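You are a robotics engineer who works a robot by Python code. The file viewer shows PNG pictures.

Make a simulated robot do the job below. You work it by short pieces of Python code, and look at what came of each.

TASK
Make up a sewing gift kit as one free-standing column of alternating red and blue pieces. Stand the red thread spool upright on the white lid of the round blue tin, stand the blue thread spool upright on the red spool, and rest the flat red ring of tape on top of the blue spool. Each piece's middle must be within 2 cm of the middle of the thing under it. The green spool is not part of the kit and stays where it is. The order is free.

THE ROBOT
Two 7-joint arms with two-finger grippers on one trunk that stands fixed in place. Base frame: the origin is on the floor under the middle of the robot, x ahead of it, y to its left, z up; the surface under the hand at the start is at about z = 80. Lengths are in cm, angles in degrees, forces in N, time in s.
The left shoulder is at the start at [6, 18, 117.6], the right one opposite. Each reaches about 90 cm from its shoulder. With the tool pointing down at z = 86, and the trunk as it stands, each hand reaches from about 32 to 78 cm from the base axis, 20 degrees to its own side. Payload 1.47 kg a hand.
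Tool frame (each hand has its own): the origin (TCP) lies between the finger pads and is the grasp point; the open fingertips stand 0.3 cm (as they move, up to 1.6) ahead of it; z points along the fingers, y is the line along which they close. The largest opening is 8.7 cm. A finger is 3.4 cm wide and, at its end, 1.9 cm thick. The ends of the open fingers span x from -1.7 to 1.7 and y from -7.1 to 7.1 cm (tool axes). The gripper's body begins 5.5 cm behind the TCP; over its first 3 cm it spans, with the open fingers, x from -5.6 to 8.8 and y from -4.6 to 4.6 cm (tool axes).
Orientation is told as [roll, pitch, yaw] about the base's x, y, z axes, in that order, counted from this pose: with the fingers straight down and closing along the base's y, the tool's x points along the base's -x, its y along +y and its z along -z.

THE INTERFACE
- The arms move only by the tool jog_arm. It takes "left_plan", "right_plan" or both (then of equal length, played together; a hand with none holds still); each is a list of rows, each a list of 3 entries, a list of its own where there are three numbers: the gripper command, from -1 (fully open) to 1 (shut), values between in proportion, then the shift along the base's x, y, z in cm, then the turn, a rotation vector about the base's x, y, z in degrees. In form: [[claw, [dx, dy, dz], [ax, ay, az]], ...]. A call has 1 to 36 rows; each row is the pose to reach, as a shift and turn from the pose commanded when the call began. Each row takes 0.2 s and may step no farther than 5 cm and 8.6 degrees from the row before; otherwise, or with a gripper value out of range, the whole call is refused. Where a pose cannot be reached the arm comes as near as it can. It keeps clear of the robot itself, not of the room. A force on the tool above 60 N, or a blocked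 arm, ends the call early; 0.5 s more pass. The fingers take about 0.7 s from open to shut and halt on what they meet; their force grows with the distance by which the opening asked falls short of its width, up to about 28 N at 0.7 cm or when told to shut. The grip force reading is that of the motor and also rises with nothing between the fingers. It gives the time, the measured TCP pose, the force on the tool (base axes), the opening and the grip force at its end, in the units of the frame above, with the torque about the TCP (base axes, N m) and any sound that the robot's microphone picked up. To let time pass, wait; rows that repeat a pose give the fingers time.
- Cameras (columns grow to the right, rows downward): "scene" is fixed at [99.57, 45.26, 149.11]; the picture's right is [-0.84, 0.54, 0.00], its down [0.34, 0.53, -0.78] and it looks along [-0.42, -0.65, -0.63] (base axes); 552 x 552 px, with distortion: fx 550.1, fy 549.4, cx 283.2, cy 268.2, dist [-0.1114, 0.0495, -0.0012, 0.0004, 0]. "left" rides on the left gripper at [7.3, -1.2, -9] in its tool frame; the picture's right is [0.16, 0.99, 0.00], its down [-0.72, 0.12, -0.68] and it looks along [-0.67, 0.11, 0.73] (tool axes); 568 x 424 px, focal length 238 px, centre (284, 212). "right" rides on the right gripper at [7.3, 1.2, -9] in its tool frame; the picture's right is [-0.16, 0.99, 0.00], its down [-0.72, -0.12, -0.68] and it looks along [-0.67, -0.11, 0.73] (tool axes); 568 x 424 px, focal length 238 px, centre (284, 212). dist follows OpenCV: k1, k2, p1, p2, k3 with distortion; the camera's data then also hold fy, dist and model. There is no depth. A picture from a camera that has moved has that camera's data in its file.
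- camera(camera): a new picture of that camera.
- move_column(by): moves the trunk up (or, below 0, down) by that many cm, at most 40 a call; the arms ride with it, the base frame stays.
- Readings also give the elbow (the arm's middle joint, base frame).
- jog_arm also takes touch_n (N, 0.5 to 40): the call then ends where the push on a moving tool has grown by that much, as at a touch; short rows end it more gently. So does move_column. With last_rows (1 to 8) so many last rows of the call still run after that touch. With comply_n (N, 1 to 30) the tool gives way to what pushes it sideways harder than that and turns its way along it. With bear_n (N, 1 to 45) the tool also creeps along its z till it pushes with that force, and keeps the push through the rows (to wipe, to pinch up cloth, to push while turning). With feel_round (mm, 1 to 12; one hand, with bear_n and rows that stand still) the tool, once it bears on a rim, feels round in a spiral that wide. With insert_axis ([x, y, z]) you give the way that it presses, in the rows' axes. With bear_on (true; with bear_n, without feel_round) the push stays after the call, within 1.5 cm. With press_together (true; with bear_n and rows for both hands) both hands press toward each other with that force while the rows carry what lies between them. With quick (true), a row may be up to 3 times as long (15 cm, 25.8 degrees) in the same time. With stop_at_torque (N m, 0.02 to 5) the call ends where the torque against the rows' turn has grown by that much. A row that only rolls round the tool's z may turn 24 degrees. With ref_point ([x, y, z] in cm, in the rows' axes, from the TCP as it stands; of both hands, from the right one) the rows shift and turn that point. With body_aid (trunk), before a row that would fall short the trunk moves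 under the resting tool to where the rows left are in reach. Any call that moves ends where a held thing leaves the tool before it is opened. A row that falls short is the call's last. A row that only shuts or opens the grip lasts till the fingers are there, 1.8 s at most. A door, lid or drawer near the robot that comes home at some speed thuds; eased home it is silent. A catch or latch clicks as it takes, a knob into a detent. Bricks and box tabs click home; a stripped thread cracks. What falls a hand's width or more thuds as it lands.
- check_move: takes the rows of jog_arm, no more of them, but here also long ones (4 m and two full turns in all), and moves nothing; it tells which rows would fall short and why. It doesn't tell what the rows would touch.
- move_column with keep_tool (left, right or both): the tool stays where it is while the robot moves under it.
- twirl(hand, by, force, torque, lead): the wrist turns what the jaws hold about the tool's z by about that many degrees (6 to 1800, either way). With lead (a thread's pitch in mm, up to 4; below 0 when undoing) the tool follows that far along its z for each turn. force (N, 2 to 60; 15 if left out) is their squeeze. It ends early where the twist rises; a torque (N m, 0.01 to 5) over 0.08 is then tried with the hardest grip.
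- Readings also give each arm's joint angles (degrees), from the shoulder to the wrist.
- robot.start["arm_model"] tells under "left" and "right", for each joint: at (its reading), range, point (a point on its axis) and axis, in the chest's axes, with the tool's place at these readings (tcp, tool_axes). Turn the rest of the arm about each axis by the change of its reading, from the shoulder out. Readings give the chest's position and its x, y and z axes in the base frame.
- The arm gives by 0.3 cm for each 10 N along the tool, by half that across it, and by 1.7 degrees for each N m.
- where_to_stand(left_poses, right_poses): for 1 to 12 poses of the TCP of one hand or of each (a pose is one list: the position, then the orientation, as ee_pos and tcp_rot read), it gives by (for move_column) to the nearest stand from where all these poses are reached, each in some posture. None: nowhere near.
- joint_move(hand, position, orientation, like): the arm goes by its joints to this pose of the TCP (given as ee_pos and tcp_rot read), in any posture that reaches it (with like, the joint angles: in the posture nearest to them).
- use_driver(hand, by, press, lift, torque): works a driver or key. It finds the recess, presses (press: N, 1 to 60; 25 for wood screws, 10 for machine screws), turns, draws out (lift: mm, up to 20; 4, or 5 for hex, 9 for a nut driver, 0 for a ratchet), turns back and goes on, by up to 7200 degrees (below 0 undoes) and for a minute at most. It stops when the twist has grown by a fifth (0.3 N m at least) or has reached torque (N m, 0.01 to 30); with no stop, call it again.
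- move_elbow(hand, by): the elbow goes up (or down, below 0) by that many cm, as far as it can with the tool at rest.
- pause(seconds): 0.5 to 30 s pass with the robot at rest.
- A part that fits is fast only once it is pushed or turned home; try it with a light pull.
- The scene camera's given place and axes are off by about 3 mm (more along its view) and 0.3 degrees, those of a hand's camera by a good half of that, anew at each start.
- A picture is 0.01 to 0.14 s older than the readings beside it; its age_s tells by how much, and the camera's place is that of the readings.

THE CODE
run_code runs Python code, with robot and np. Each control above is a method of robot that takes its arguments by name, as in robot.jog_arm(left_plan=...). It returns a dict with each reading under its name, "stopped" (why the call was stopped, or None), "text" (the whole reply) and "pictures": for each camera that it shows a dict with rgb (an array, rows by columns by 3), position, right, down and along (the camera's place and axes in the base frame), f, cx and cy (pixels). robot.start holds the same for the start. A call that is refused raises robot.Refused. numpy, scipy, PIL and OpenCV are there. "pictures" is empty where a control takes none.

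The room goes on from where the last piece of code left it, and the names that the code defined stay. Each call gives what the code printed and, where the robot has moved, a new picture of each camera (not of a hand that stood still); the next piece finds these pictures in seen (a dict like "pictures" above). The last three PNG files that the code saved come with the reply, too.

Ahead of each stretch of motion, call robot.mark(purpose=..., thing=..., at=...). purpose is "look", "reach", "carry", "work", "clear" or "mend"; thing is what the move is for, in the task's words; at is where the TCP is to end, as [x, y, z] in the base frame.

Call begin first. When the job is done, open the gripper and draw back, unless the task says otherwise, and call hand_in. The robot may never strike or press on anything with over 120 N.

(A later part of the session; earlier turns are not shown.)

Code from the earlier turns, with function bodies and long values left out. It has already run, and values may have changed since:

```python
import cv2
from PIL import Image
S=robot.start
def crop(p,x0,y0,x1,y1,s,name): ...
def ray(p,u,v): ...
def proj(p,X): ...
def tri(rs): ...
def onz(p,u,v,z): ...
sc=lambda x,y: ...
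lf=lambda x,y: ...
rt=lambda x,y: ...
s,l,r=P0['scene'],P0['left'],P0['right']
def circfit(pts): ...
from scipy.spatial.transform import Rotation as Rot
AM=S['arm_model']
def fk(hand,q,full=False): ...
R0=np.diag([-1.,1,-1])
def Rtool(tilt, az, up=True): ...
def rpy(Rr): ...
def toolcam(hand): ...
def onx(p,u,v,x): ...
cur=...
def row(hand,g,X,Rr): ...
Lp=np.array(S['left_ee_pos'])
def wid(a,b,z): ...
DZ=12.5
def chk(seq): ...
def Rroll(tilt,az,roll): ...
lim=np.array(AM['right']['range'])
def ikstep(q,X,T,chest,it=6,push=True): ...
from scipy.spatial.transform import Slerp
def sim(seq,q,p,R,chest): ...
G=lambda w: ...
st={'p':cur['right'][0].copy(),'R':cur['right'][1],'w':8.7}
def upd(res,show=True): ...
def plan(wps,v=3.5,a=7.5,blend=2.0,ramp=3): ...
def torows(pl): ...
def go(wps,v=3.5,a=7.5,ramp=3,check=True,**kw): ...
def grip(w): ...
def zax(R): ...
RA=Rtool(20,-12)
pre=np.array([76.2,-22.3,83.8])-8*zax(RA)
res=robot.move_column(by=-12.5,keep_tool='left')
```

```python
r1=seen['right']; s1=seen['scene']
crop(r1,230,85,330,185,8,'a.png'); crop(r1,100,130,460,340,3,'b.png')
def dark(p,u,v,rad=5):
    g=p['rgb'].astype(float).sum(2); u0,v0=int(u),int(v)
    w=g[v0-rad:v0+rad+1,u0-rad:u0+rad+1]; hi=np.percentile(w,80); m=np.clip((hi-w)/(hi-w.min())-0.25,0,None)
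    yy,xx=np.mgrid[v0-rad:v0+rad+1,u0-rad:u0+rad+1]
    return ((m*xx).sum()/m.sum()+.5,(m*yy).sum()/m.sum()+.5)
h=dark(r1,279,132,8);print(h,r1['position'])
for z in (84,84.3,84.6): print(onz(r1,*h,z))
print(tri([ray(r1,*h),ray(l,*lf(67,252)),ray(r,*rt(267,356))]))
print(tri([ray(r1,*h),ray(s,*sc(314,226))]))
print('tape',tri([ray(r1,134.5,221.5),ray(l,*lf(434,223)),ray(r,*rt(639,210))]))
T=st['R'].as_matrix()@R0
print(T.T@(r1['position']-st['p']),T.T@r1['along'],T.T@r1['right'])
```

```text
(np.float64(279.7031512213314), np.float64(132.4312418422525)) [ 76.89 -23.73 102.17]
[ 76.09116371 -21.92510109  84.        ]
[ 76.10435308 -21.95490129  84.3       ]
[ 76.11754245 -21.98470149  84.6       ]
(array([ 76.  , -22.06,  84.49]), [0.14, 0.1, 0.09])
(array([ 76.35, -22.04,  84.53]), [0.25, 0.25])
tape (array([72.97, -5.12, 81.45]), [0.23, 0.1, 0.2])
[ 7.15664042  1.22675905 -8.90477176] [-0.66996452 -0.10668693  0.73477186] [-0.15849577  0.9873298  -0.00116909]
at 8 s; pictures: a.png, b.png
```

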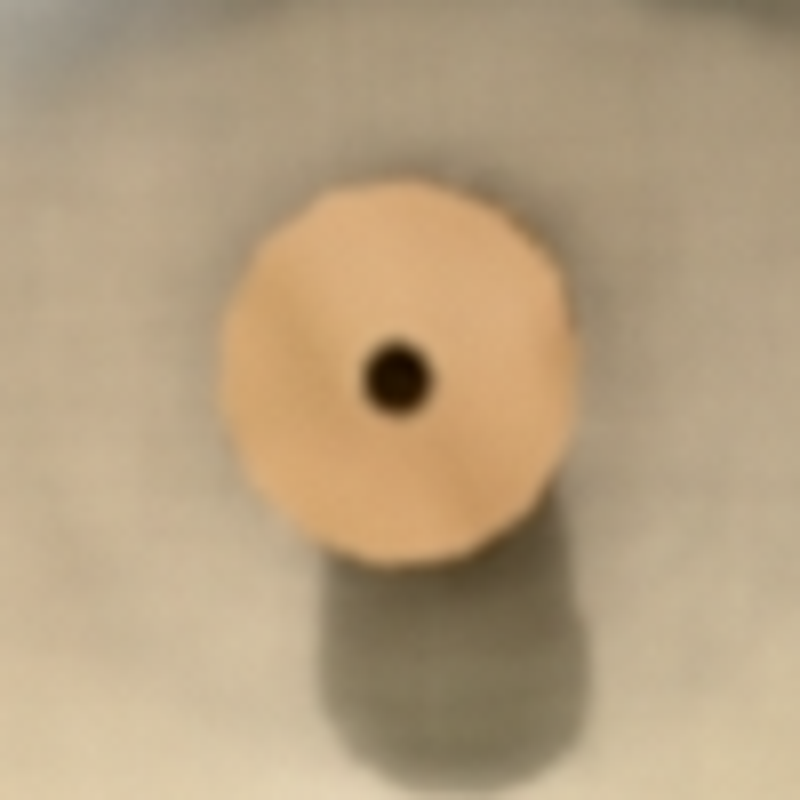

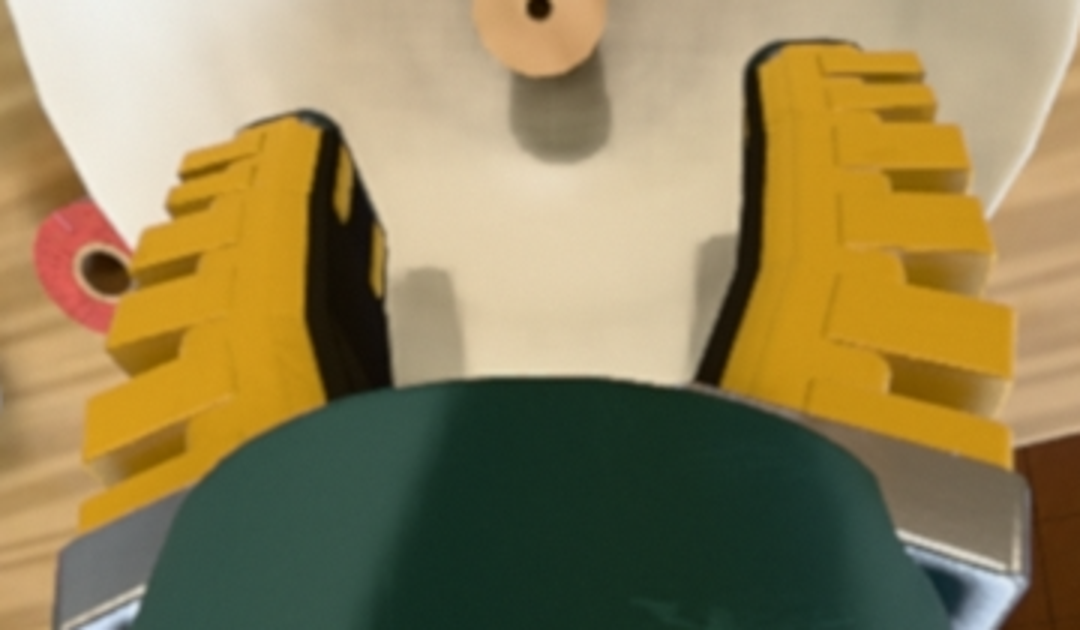

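```python
tc=dict(position=np.array([7.25,1.17,-8.9]),right=np.array([-0.158,0.9874,0.]),down=np.array([-0.7243,-0.1163,-0.6796]),along=np.array([-0.6711,-0.1072,0.7336]),f=238.3,cx=284.,cy=212.)
for q in ((745,70),(741,170),(736,265),(695,380),(790,40),(920,55),(338,128),(335,210),(335,300),(350,392),(305,110),(183,155)):
    print(q,onx(tc,100+q[0]/3,130+q[1]/3,1.7),onx(tc,100+q[0]/3,130+q[1]/3,1.4))
pts=[onz(r1,230+x/8,85+y/8,84.45) for x,y in ((218,380),(260,245),(400,178),(550,245),(580,380),(530,515),(400,567),(270,505))]
print(circfit(pts))
pts=[onz(r1,*q,88.1) for q in ((108,0),(97,60),(100,130),(125,190),(453,0),(467,60),(462,130),(440,185))]
print(circfit(pts))
```

```text
(745, 70) [1.7  3.12 0.44] [1.4  3.22 0.94]
(741, 170) [ 1.7   2.62 -1.87] [ 1.4   2.7  -1.49]
(736, 265) [ 1.7   2.26 -3.47] [ 1.4   2.32 -3.17]
(695, 380) [ 1.7   1.62 -4.89] [ 1.4   1.65 -4.67]
(790, 40) [1.7  3.92 1.12] [1.4  4.07 1.66]
(920, 55) [1.7  5.46 0.19] [1.4  5.69 0.68]
(338, 128) [ 1.7  -3.05  0.41] [ 1.4  -3.28  0.91]
(335, 210) [ 1.7  -2.62 -1.64] [ 1.4  -2.83 -1.24]
(335, 300) [ 1.7  -2.23 -3.31] [ 1.4  -2.42 -3.01]
(350, 392) [ 1.7  -1.77 -4.64] [ 1.4  -1.93 -4.41]
(305, 110) [ 1.7  -3.77  1.1 ] [ 1.4  -4.04  1.64]
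(183, 155) [ 1.7  -5.55  0.25] [ 1.4  -5.91  0.75]
(array([ 76.11, -22.  ]), np.float64(1.64), np.float64(0.029))
(array([ 76.1, -21.9]), np.float64(10.18), np.float64(0.05))
at 8 s; pictures: none, as the robot has not moved
```

```python
gA=np.array([76.0,-22.0,83.7])
robot.mark(purpose='reach',thing='red thread spool',at=list(gA))
res=go([(gA,RA,5.8)],v=1.8)
if not res['stopped']:
    r2=robot.camera(camera='right')['pictures']['right']
    Image.fromarray(r2['rgb']).save('a.png')
    if np.linalg.norm(res['right_contact_force'])<3: grip(2.3)
```

```text
rows 8
{'stopped': None, 't': 9.7, 'right_ee_pos': [75.85, -22.12, 83.62], 'right_tcp_rot': [0.1, 20.0, 168.0], 'right_contact_force': [0.3, 0.5, 0.2], 'right_width': 5.94, 'right_grasp_force': 4.0, 'right_joint angles': [11.2, 62.7, 15.8, 63.1, -54.6, 44.0, -140.9], 'right_elbow': [39.47, -27.95, 115.72], 'chest position': [2.97, 0.13, 105.06]}
{'stopped': None, 't': 11.2, 'right_ee_pos': [75.92, -22.11, 83.71], 'right_tcp_rot': [0.1, 20.0, 168.0], 'right_contact_force': [1.4, 0.5, 0.5], 'right_width': 2.65, 'right_grasp_force': 13.0, 'right_joint angles': [11.2, 62.7, 15.8, 63.0, -54.5, 44.1, -140.9], 'right_elbow': [39.41, -27.84, 115.65], 'chest position': [2.96, 0.14, 105.06]}
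at 11 s; pictures: scene, right, a.png
```

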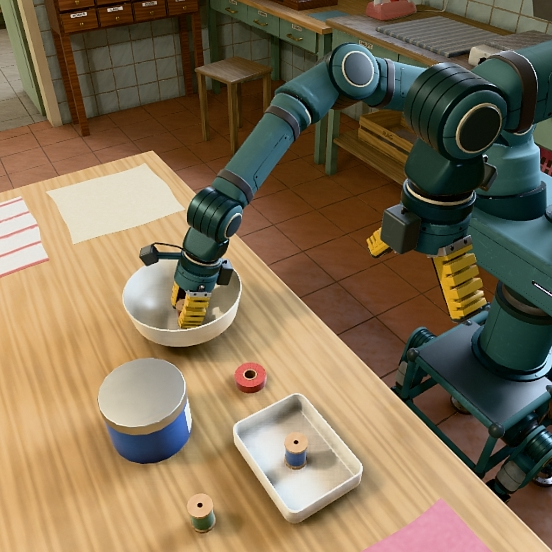

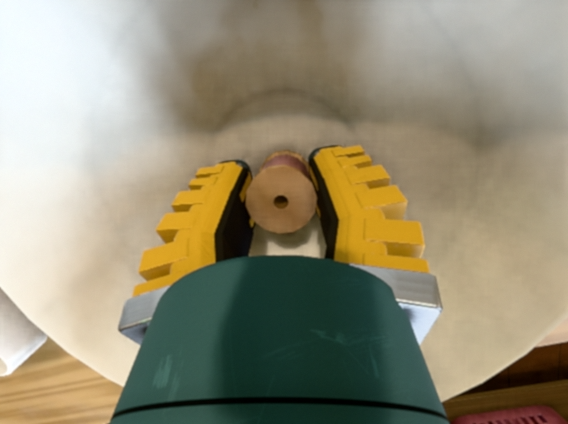

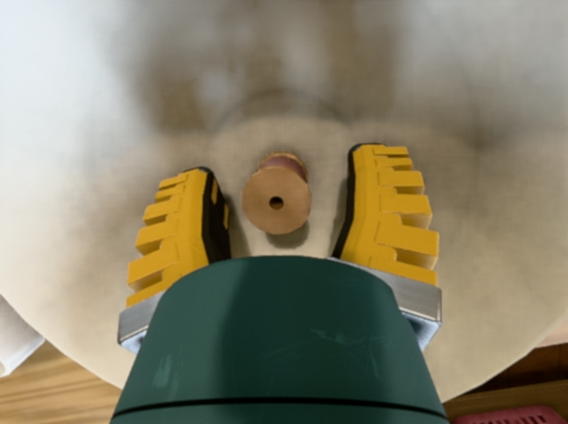

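```python
r3=seen['right']
def overlay(p,circles,box,sc_,name):
    x0,y0,x1,y1=box
    im=np.array(Image.fromarray(p['rgb'][y0:y1,x0:x1]).resize(((x1-x0)*sc_,(y1-y0)*sc_),Image.BICUBIC))
    th=np.linspace(0,2*np.pi,60,endpoint=False)
    for c,R in circles:
        pts=np.array(c)+np.c_[R*np.cos(th),R*np.sin(th),0*th]
        for u,v in (proj(p,pts)-[x0,y0])*sc_: cv2.circle(im,(int(u),int(v)),1,(0,255,0),-1)
    Image.fromarray(im).save(name)
h2=dark(r2,276,203,11);h3=dark(r3,281,202,11)
print(h2,h3,tri([ray(r1,*h),ray(r2,*h2)]))
c2=onz(r2,*h2,84.45);c3=onz(r3,*h3,84.45);print(c2,c3)
overlay(r2,[(c2,1.62),(c2-[0,0,4],1.62)],(200,130,360,270),6,'a.png')
overlay(r3,[(c3,1.62),(c3-[0,0,4],1.62)],(200,130,360,270),6,'b.png')
```

```text
(np.float64(276.3607045807454), np.float64(202.19645768633538)) (np.float64(280.9204540127652), np.float64(201.2337800596567)) (array([ 76.13, -21.98,  84.69]), [0.02, 0.02])
[ 76.0569851  -21.90335239  84.45      ] [ 76.0232474  -22.04181165  84.45      ]
at 11 s; pictures: a.png, b.png
```

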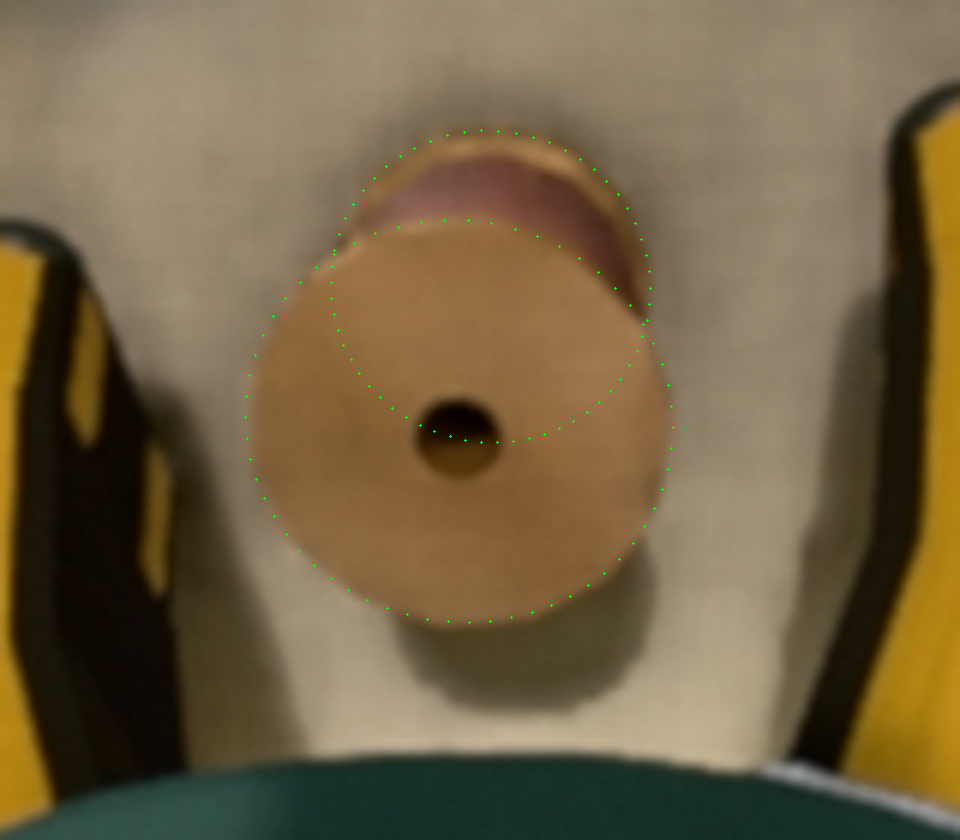

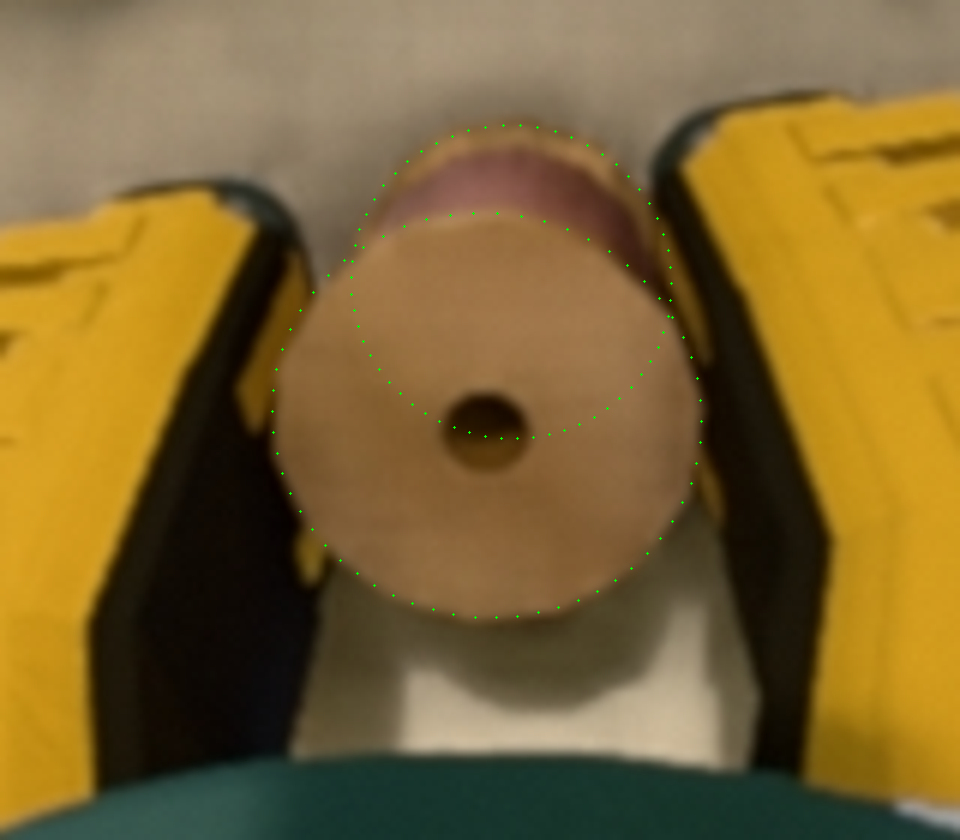

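```python
RB=Rtool(20,-8)
robot.mark(purpose='carry',thing='red thread spool',at=[65,-7,83.3])
res=go([([75.6,-21.8,94.2],RA,2.3),([66,-8.5,94],RB,2.3),([65,-7,84.3],RB,2.3,0.7)],v=3)
r4=robot.camera(camera='right')['pictures']['right']
print(dark(r4,281,202,11))
```

```text
rows 17
{'stopped': None, 't': 15.1, 'right_ee_pos': [64.96, -6.89, 84.28], 'right_tcp_rot': [0.3, 19.8, 172.2], 'right_contact_force': [-0.9, 0.3, 0.0], 'right_width': 2.65, 'right_grasp_force': 12.9, 'right_joint angles': [-4.1, 53.6, 10.1, 92.4, -66.9, 36.1, -110.0], 'right_elbow': [37.66, -21.72, 123.64], 'chest position': [2.96, 0.14, 105.04]}
(np.float64(280.7599259826591), np.float64(201.26569165677626))
at 15 s; pictures: scene, right
```

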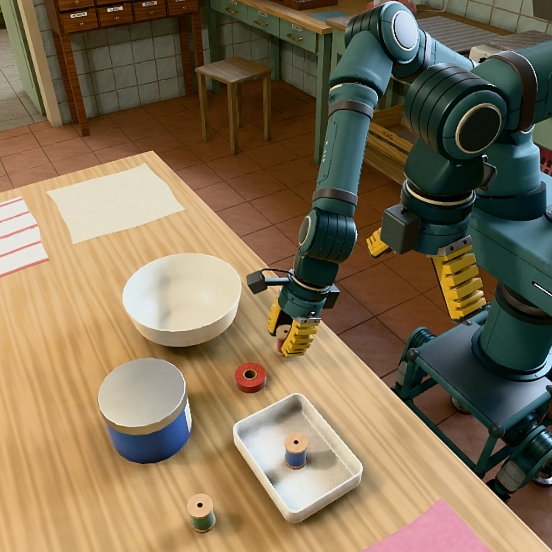

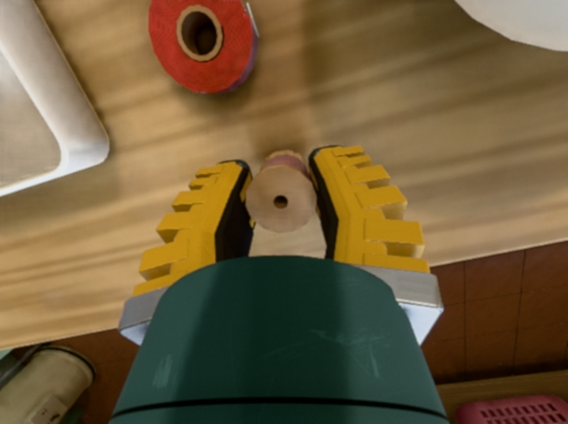

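```python
def down(d,step=0.2,touch=2.5,lat=(0,0)):
    n=int(round(d/step))
    rows=[[G(st['w']),[lat[0]*min(1,k/2),lat[1]*min(1,k/2),-step*k],[0,0,0]] for k in range(1,n+1)]
    res=robot.jog_arm(right_plan=rows,touch_n=touch); upd(res); return res
res=down(2.0)
crop(r4,130,0,280,120,6,'a.png')
```

```text
{'stopped': "stopped in row 8 (right hand): the force on the tool changed by as much as was asked; the commanded pose now lies on the row's line, as far along as the tool got", 't': 17.1, 'right_ee_pos': [65.14, -6.94, 83.28], 'right_tcp_rot': [0.3, 19.7, 172.2], 'right_contact_force': [-0.4, 0.8, 0.4], 'right_width': 2.65, 'right_grasp_force': 12.7, 'right_joint angles': [-4.1, 54.6, 9.6, 92.0, -67.5, 35.4, -109.4], 'right_elbow': [37.64, -21.67, 123.19], 'chest position': [2.95, 0.14, 105.04]}
at 17 s; pictures: scene, right, a.png
```

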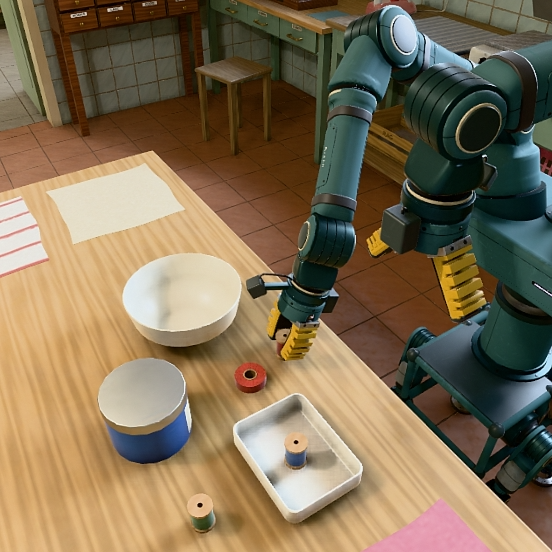

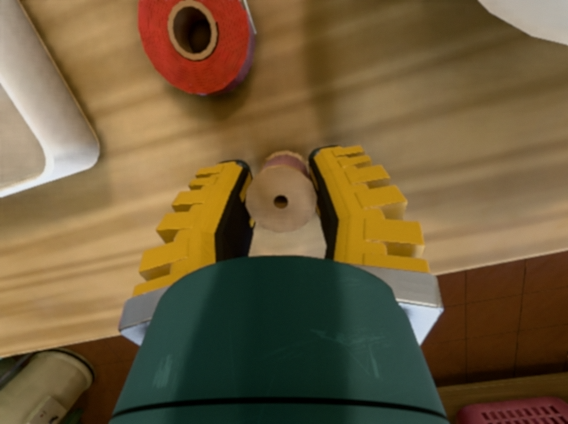

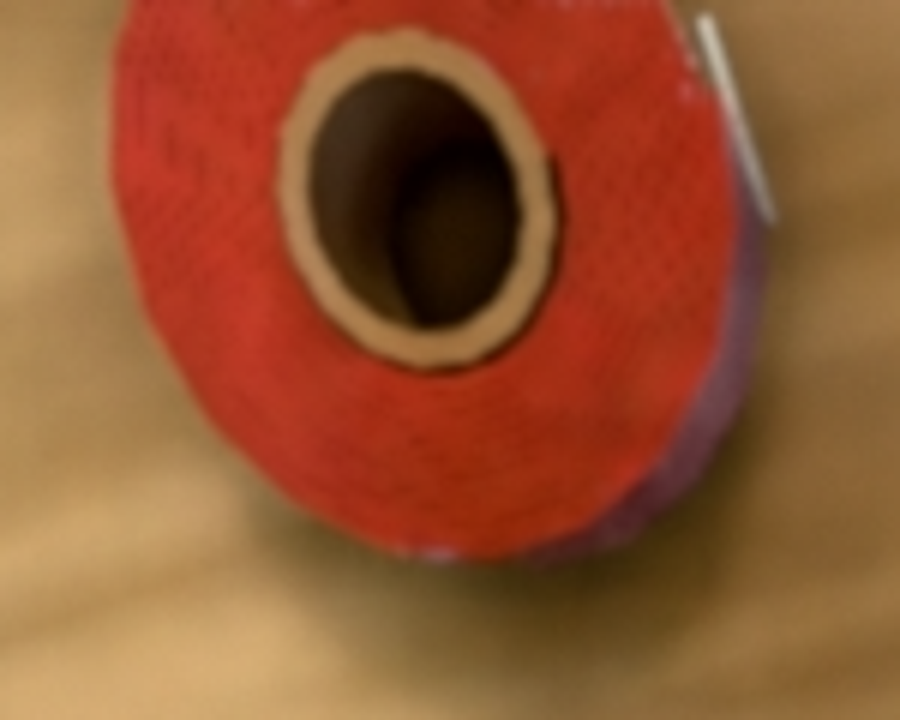

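```python
r5=seen['right']; h5=dark(r5,281,202,11); c5=onz(r5,h5[0],h5[1]+0.7,84.02); print(h5,c5)
RC=Rtool(60,-10)
gC=np.array([c5[0],c5[1],83.0])
robot.mark(purpose='reach',thing='red thread spool',at=list(gC))
grip(6.0)
res=go([(gC,RC,6.0)],a=4.5)
```

```text
(np.float64(280.8711387235522), np.float64(201.1492157970196)) [65.17398843 -6.85436847 84.02      ]
{'stopped': None, 't': 17.8, 'right_ee_pos': [65.14, -6.94, 83.28], 'right_tcp_rot': [0.3, 19.7, 172.2], 'right_contact_force': [-0.1, 0.4, 0.3], 'right_width': 6.09, 'right_grasp_force': 3.3, 'right_joint angles': [-4.1, 54.6, 9.6, 92.1, -67.5, 35.4, -109.4], 'right_elbow': [37.68, -21.26, 123.15], 'chest position': [2.96, 0.14, 105.04]}
rows 12
{'stopped': None, 't': 20.7, 'right_ee_pos': [65.0, -6.88, 82.96], 'right_tcp_rot': [0.0, 60.0, 170.1], 'right_contact_force': [-0.7, -0.5, -0.2], 'right_width': 6.09, 'right_grasp_force': 3.6, 'right_joint angles': [-12.6, 58.8, -1.0, 109.6, -144.7, 55.2, -28.3], 'right_elbow': [38.35, -16.66, 122.17], 'chest position': [2.96, 0.15, 105.04]}
at 21 s; pictures: scene, right
```

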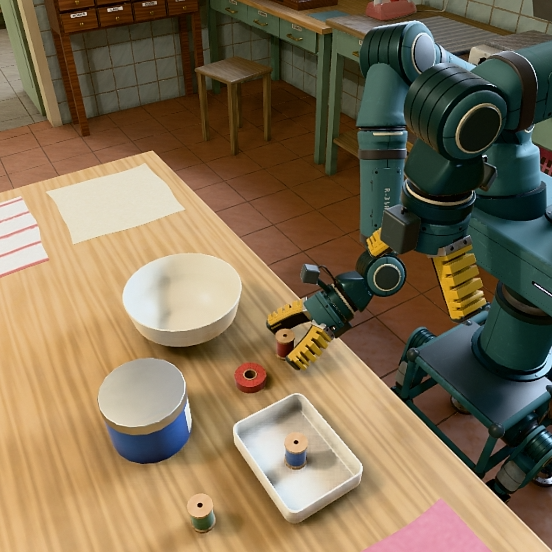

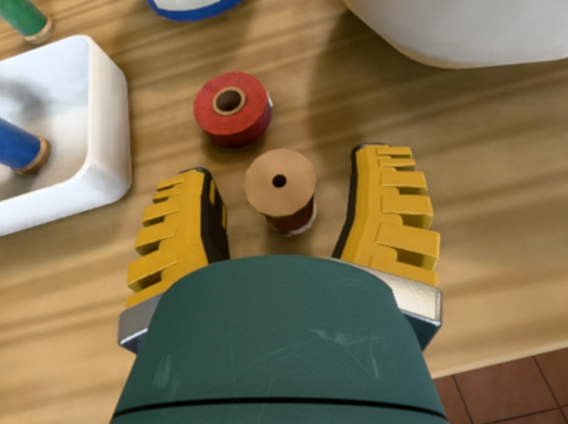

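```python
r6=seen['right']; s6=seen['scene']; h6=dark(r6,279,181,11); c6=onz(r6,*h6,84.02); print(h6,c6,tri([ray(r6,*h6),ray(r5,h5[0],h5[1]+.7)]))
grip(2.3)
r7=robot.camera(camera='right')['pictures']['right']; h7=dark(r7,280,181,11); c7=onz(r7,*h7,84.02); print(h7,c7)
overlay(r6,[(c6,1.6),(c6-[0,0,4],1.6)],(200,120,360,260),6,'a.png')
overlay(r7,[(c7,1.6),(c7-[0,0,4],1.6)],(200,120,360,260),6,'b.png')
print('scene red0',onz(s,*dark(s,184,305,3),84.45),'hand',onz(r1,*h,84.45))
print('scene red1',onz(s6,*dark(s6,284,335,3),84.02),'hand',c6)
print('tape',tri([ray(r6,229,101),ray(r4,130+416/6,198/6)]),onz(s,*sc(510,432),81.8))
```

```text
(np.float64(279.4562507440945), np.float64(181.3723799118992)) [65.49467709 -6.89777105 84.02      ] (array([65.31, -6.92, 84.41]), [0.0, 0.0])
{'stopped': None, 't': 21.4, 'right_ee_pos': [64.99, -6.87, 82.98], 'right_tcp_rot': [-0.1, 60.0, 170.1], 'right_contact_force': [-0.3, 0.2, 0.1], 'right_width': 2.9, 'right_grasp_force': 14.1, 'right_joint angles': [-12.6, 58.8, -1.0, 109.7, -144.7, 55.2, -28.3], 'right_elbow': [38.35, -16.66, 122.17], 'chest position': [2.95, 0.14, 105.04]}
(np.float64(276.8189309783154), np.float64(180.77565443611576)) [65.56133693 -6.78690878 84.02      ]
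scene red0 [ 76.54491614 -22.20839993  84.45      ] hand [ 76.11094777 -21.96980139  84.45      ]
scene red1 [65.61032028 -7.18199334 84.02      ] hand [65.49467709 -6.89777105 84.02      ]
tape (array([72.69, -5.12, 82.13]), [0.03, 0.03]) [73.64992174 -4.89521309 81.8       ]
at 21 s; pictures: scene, right, a.png, b.png
```

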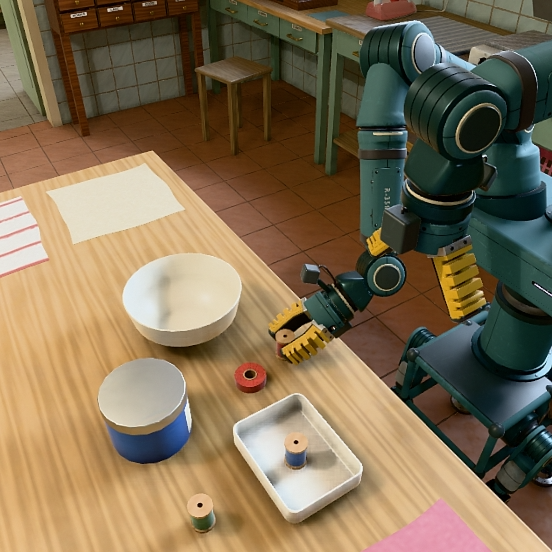

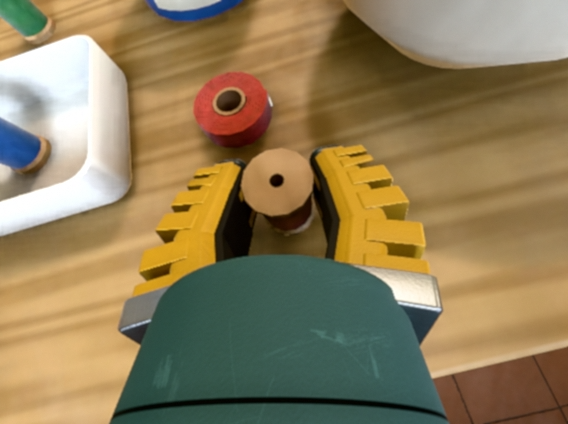

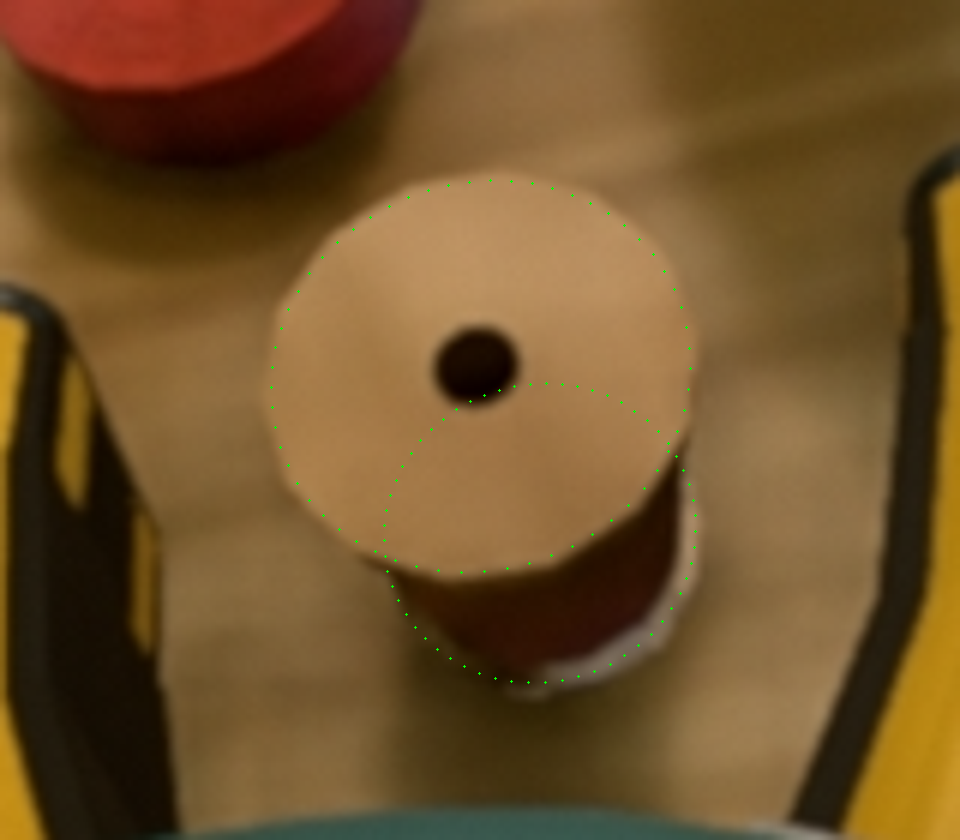

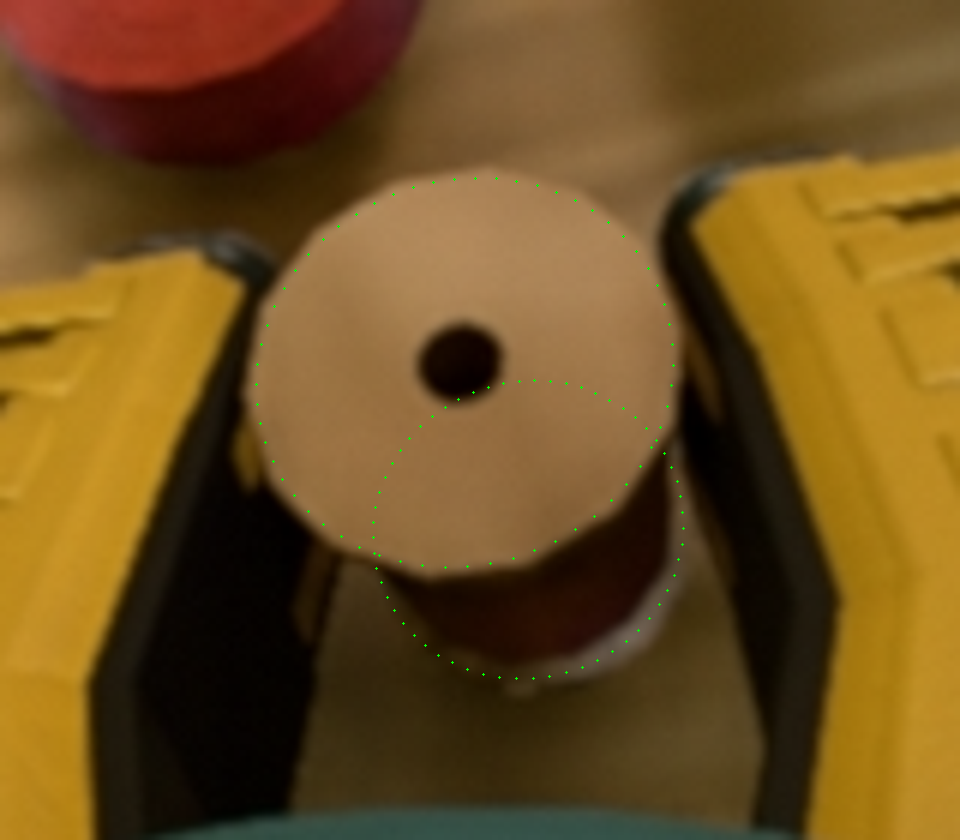

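```python
RD=Rtool(60,-2)
robot.mark(purpose='carry',thing='red thread spool',at=[89.8,-4.75,91.8])
res=go([([68,-5.8,95.5],Rtool(60,-9),2.3),([88.5,-4.8,96],RD,2.3),([89.8,-4.75,93.6],RD,2.3,0.6)],v=2.6)
r8=robot.camera(camera='right')['pictures']['right']; print(dark(r8,277,181,11))
```

```text
rows 18
{'stopped': None, 't': 25.4, 'right_ee_pos': [89.91, -4.71, 93.53], 'right_tcp_rot': [-0.3, 60.2, 177.4], 'right_contact_force': [0.3, -0.3, 0.7], 'right_width': 2.81, 'right_grasp_force': 16.1, 'right_joint angles': [-10.0, 77.2, 1.5, 38.2, -81.7, 21.6, -111.6], 'right_elbow': [41.87, -13.23, 111.36], 'chest position': [2.98, 0.15, 105.04]}
(np.float64(276.57906533748167), np.float64(180.49260905454315))
at 25 s; pictures: scene, right
```

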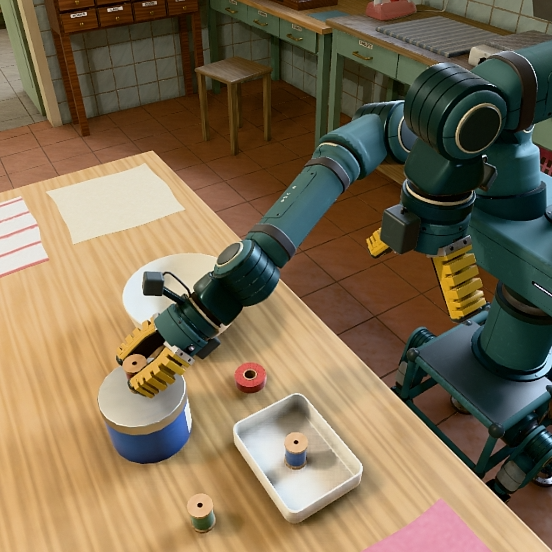

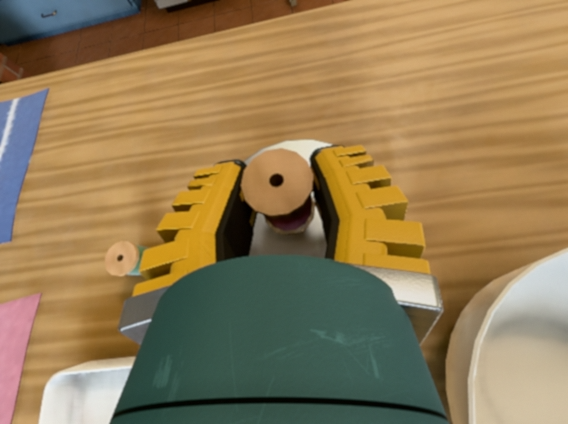

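```python
s8=seen['scene']
h8=dark(r8,277,181,11); zt=st['p'][2]+1.25; c8=onz(r8,*h8,zt); print(c8,'scene',onz(s8,*dark(s8,135,363,3),zt))
tin=np.array([90.2,-4.7,88.9])
overlay(r8,[(c8,1.6),(c8-[0,0,4.1],1.6),(tin,6.0)],(200,120,360,260),6,'a.png')
overlay(s8,[(tin+[.25,-.25,0],6.0)],(80,290,230,470),5,'b.png')
print('green',onz(r8,*dark(r8,120,258,4),84.2))
```

```text
[90.18920039 -4.69020979 94.78      ] scene [90.50405802 -4.77893909 94.78      ]
green [90.14598514 11.95991594 84.2       ]
at 25 s; pictures: a.png, b.png
```

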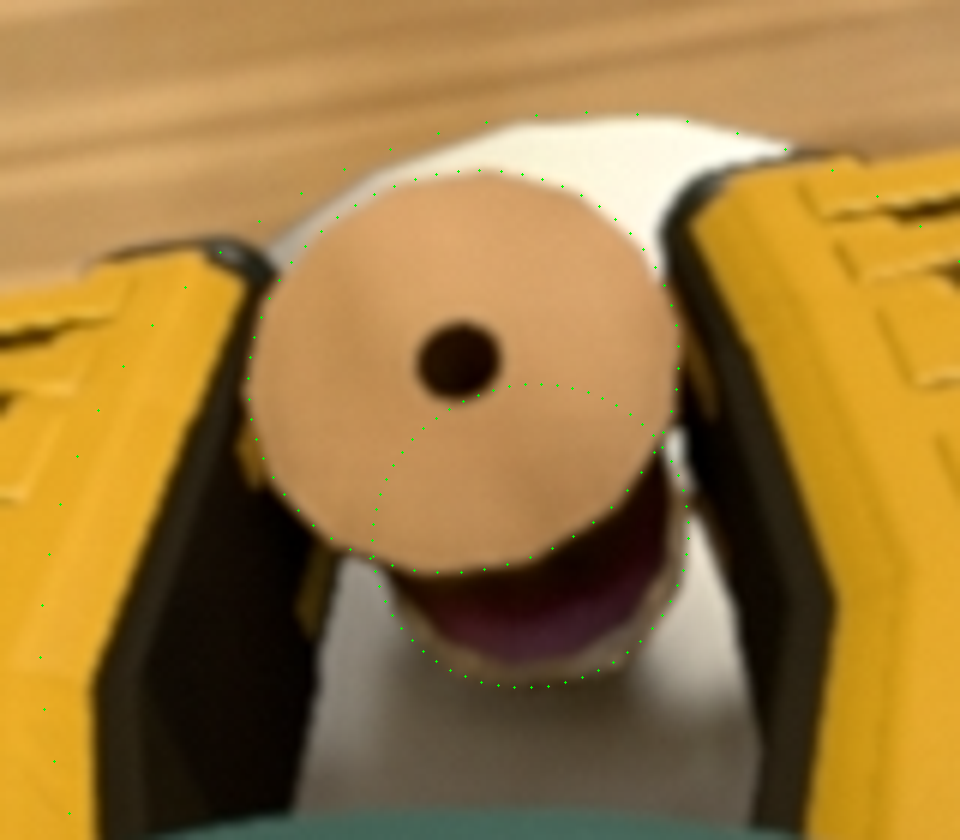

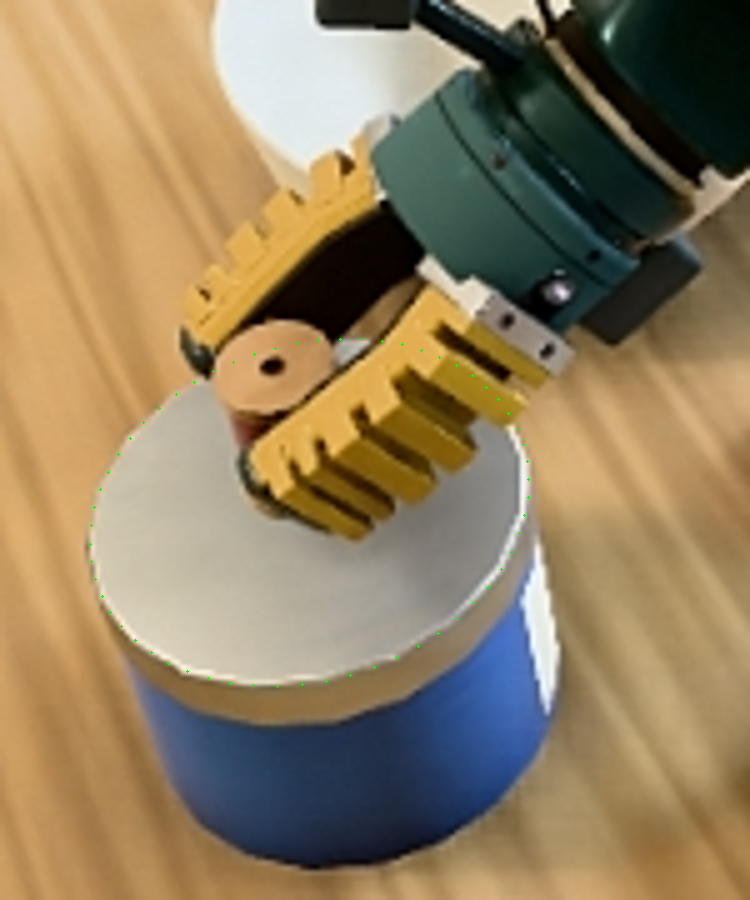

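```python
res=down(2.8,lat=(-0.05,-0.15))
```

```text
{'stopped': "stopped in row 10 (right hand): the force on the tool changed by as much as was asked; the commanded pose now lies on the row's line, as far along as the tool got", 't': 28.0, 'right_ee_pos': [89.91, -4.83, 91.93], 'right_tcp_rot': [-0.3, 60.2, 177.4], 'right_contact_force': [-0.5, 0.2, 1.1], 'right_width': 2.81, 'right_grasp_force': 16.4, 'right_joint angles': [-10.0, 78.2, -0.4, 38.5, -83.3, 20.3, -108.2], 'right_elbow': [41.84, -13.32, 110.53], 'chest position': [2.95, 0.14, 105.04]}
at 28 s; pictures: scene, right
```

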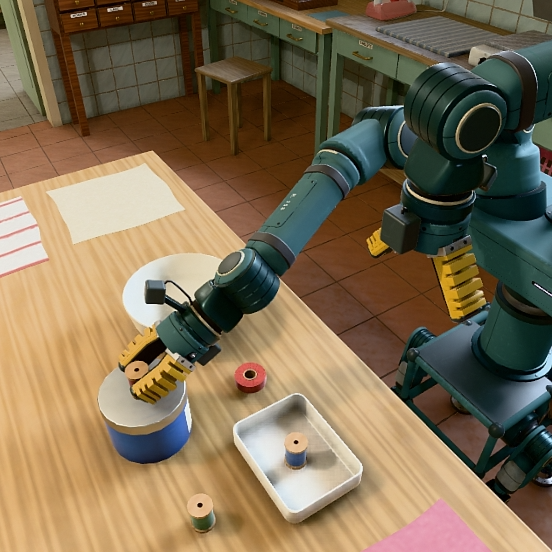

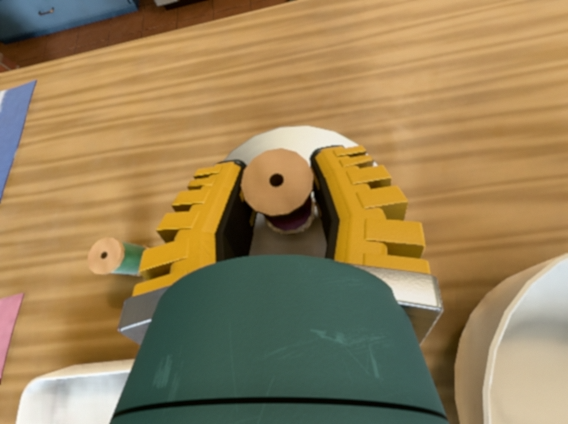

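```python
for q in ((0,216),(60,196),(100,182)): print('tray rim',onz(r6,*q,82.9).round(2))
print('rim',onz(r4,0,195,82.9).round(2),onz(r4,55,177,82.9).round(2))
RE=Rtool(60,0)
gE=np.array([74.85,10.9,83.5]); preE=gE+[-2.8,0,4.2]
back=st['p']+[-4.5,0,4.5]
wps=[(back,RD,6.0,0.6),([76,7,93.5],RE,6.0),(preE,RE,6.0,0.7)]
print(robot.check_move(right_plan=torows(plan(wps+[(gE,RE,6.0)],3)))['text'])
robot.mark(purpose='clear',thing='red thread spool',at=list(back))
grip(6.0)
r9=robot.camera(camera='right')['pictures']['right']
robot.mark(purpose='reach',thing='blue thread spool',at=list(gE))
res=go(wps,v=3)
h9=dark(r9,277,181,11); red=onz(r9,*h9,93.2); print(h9,red)
Image.fromarray(r9['rgb']).save('a.png')
```

```text
tray rim [68.96  9.37 82.9 ]
tray rim [69.06  5.53 82.9 ]
tray rim [69.17  3.03 82.9 ]
rim [68.87  8.88 82.9 ] [68.87  5.   82.9 ]
every row is in reach
{'stopped': None, 't': 28.7, 'right_ee_pos': [89.9, -4.83, 91.92], 'right_tcp_rot': [-0.3, 60.2, 177.4], 'right_contact_force': [-0.4, 0.6, 0.3], 'right_width': 6.13, 'right_grasp_force': 3.8, 'right_joint angles': [-10.0, 78.2, -0.5, 38.6, -83.3, 20.3, -108.2], 'right_elbow': [41.98, -13.6, 110.59], 'chest position': [2.96, 0.14, 105.04]}
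rows 16
{'stopped': None, 't': 32.4, 'right_ee_pos': [71.78, 10.85, 87.73], 'right_tcp_rot': [-0.1, 60.1, 179.9], 'right_contact_force': [-1.3, 0.5, 0.1], 'right_width': 6.13, 'right_grasp_force': 4.3, 'right_joint angles': [-29.7, 68.0, -5.0, 82.5, -123.5, 38.4, -47.2], 'right_elbow': [36.71, -5.26, 120.57], 'chest position': [2.95, 0.15, 105.09]}
(np.float64(276.993164462021), np.float64(180.29957174626816)) [90.07840473 -4.69850537 93.2       ]
at 32 s; pictures: scene, right, a.png
```

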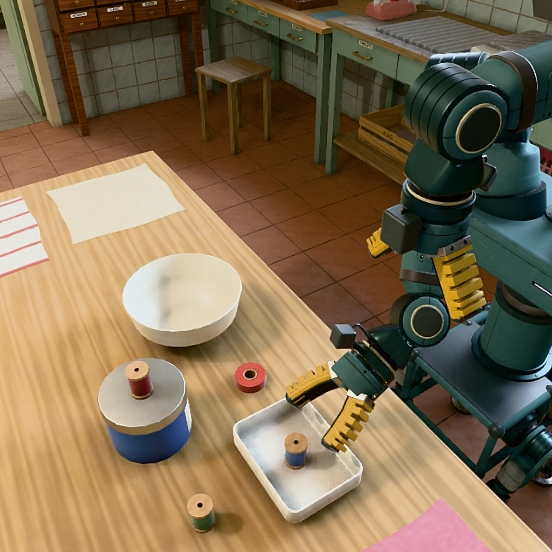

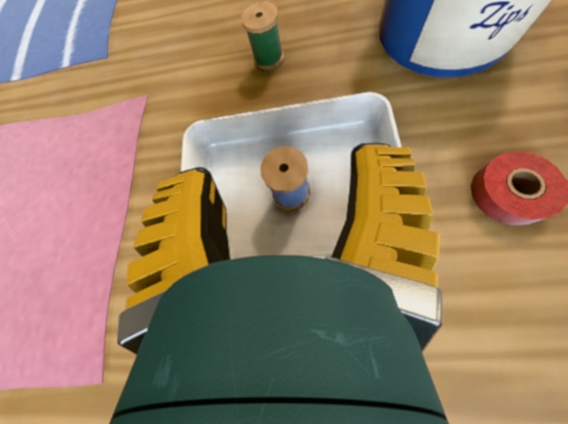

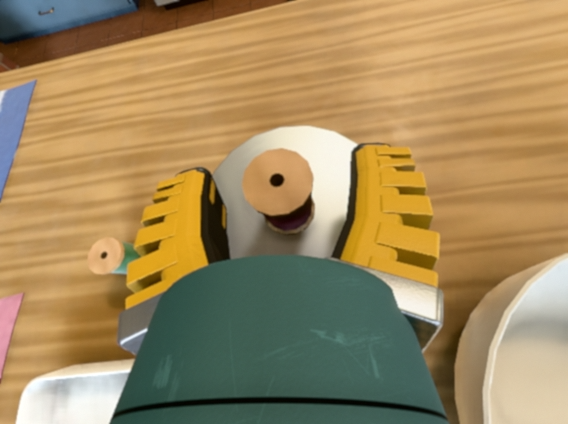

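```python
r10=seen['right']; s10=seen['scene']
h10=dark(r10,284,167,7); print(h10,[onz(r10,*h10,z).round(2) for z in (84.4,84.7)],tri([ray(r10,*h10),ray(l,*lf(727,331)),ray(r,*rt(1069,230))]))
b10=onz(r10,*h10,84.7)
overlay(r10,[(b10,1.6),(b10-[0,0,4.2],1.6)],(220,120,350,230),7,'a.png')
print('tape',tri([ray(r6,229,101),ray(r4,130+416/6,198/6),ray(r10,526,183.5)]))
tp=np.array(tri([ray(r6,229,101),ray(r4,130+416/6,198/6),ray(r10,526,183.5)])[0])
overlay(r10,[(tp,2.45),([tp[0],tp[1],80.1],2.45)],(450,135,568,240),7,'b.png')
T=RE.as_matrix()@R0
for g in ([74.7,10.9,83.5],[74.8,10.9,83.7]):
    print('rim in tool frame',T.T@(np.array([68.9,10.9,83.0])-g))
crop(s10,270,290,450,470,5,'c.png')
```

```text
(np.float64(283.8786553260429), np.float64(167.8616848926691)) [array([75.34, 11.15, 84.4 ]), array([75.18, 11.12, 84.7 ])] (array([74.97, 10.9 , 84.68]), [0.29, 0.2, 0.24])
tape (array([73.1 , -4.95, 81.55]), [0.14, 0.21, 0.12])
rim in tool frame [-3.33301270e+00  4.08176334e-16 -4.77294734e+00]
rim in tool frame [-3.55621778e+00  4.35511072e-16 -4.75954988e+00]
at 32 s; pictures: a.png, b.png, c.png
```

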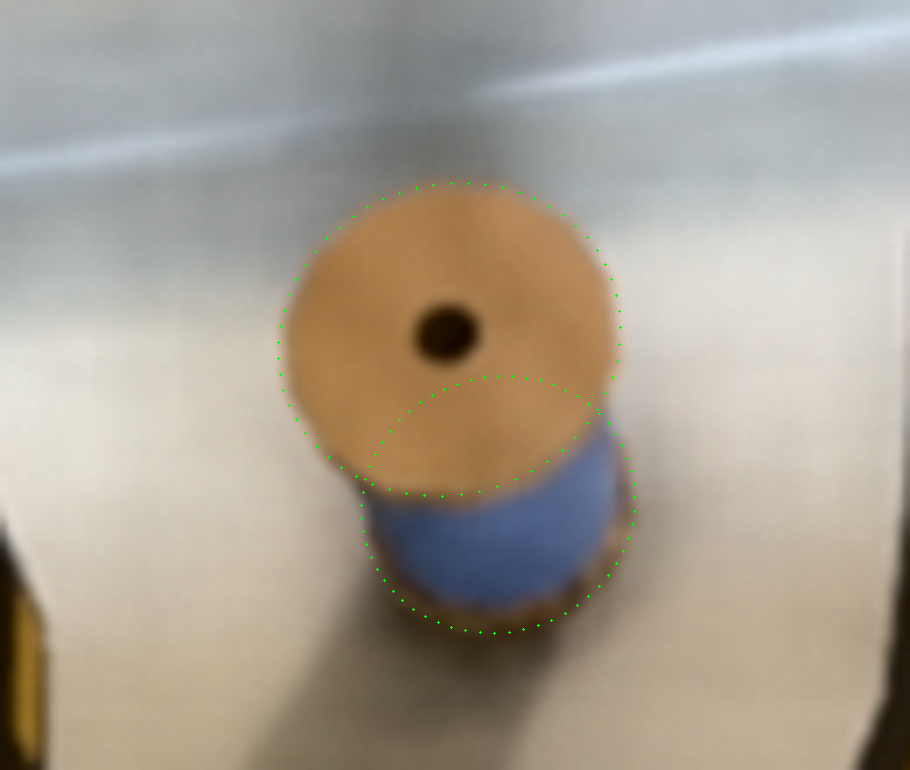

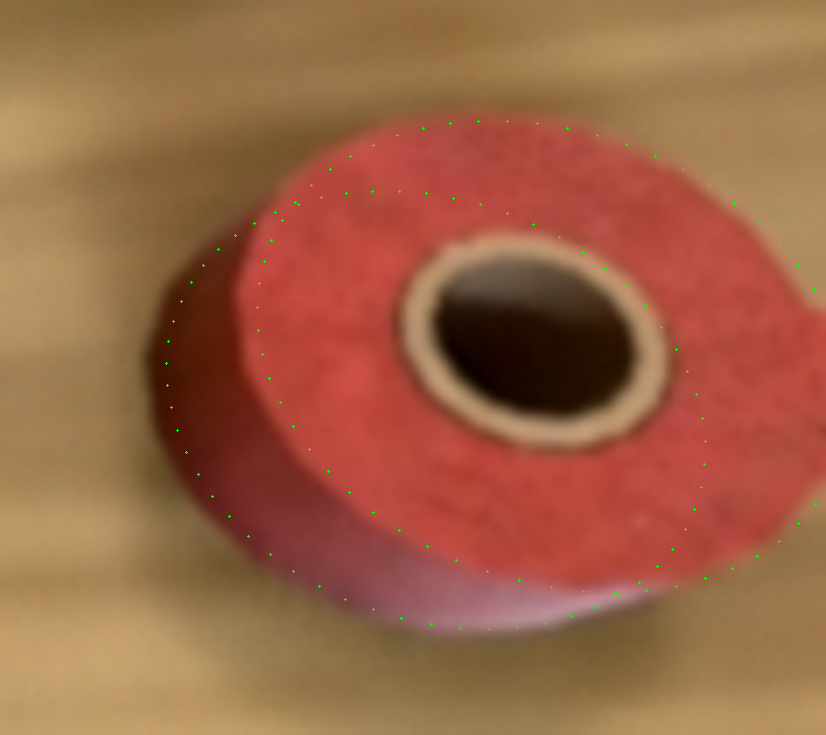

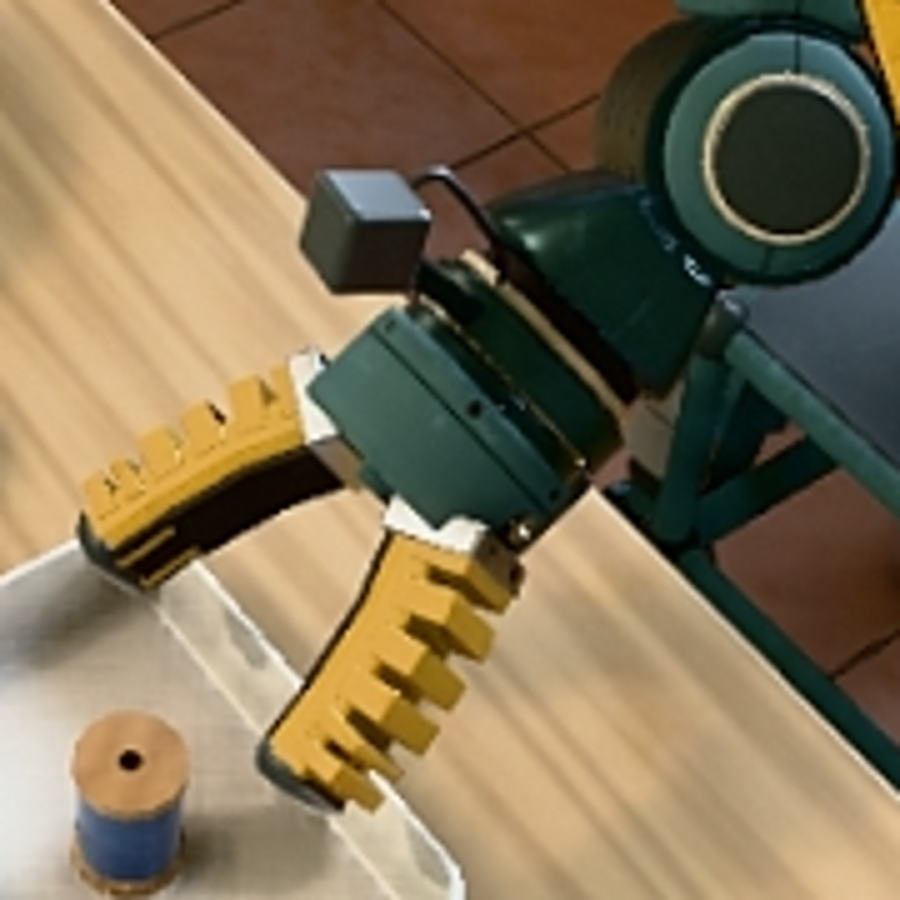

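```python
gE=np.array([74.75,10.97,83.5])
robot.mark(purpose='reach',thing='blue thread spool',at=list(gE))
res=go([(gE,RE,6.0)],v=1.4)
r11=robot.camera(camera='right')['pictures']['right']; h11=dark(r11,278,181,14); b11=onz(r11,*h11,84.6); print(h11,b11)
if not res['stopped'] and np.linalg.norm(res['right_contact_force'])<3 and np.linalg.norm(np.array(h11)-[277,181])<10:
    grip(2.2)
    r12=robot.camera(camera='right')['pictures']['right']; h12=dark(r12,278,181,14); b12=onz(r12,*h12,84.6); print(h12,b12)
    overlay(r12,[(b12,1.6),(b12-[0,0,4.2],1.6)],(200,120,360,260),6,'b.png')
overlay(r11,[(b11,1.6),(b11-[0,0,4.2],1.6)],(200,120,360,260),6,'a.png')
```

```text
rows 7
{'stopped': None, 't': 34.0, 'right_ee_pos': [74.97, 11.01, 83.56], 'right_tcp_rot': [0.0, 59.9, -179.7], 'right_contact_force': [-0.1, 0.5, 0.4], 'right_width': 6.13, 'right_grasp_force': 3.2, 'right_joint angles': [-27.3, 75.7, -5.8, 72.6, -124.2, 35.3, -48.3], 'right_elbow': [38.48, -4.66, 115.79], 'chest position': [2.96, 0.14, 105.09]}
(np.float64(277.1222950819673), np.float64(184.95744607420195)) [75.14910496 11.05334215 84.6       ]
{'stopped': None, 't': 35.3, 'right_ee_pos': [74.93, 11.0, 83.58], 'right_tcp_rot': [-0.1, 60.0, -179.7], 'right_contact_force': [-0.6, 0.2, 2.3], 'right_width': 2.76, 'right_grasp_force': 19.9, 'right_joint angles': [-27.3, 75.7, -5.8, 72.7, -124.5, 35.4, -48.0], 'right_elbow': [38.48, -4.66, 115.79], 'chest position': [2.94, 0.14, 105.09]}
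(np.float64(278.11970398619815), np.float64(182.90243348769636)) [75.35988797 10.98558609 84.6       ]
at 35 s; pictures: scene, right, b.png, a.png
```

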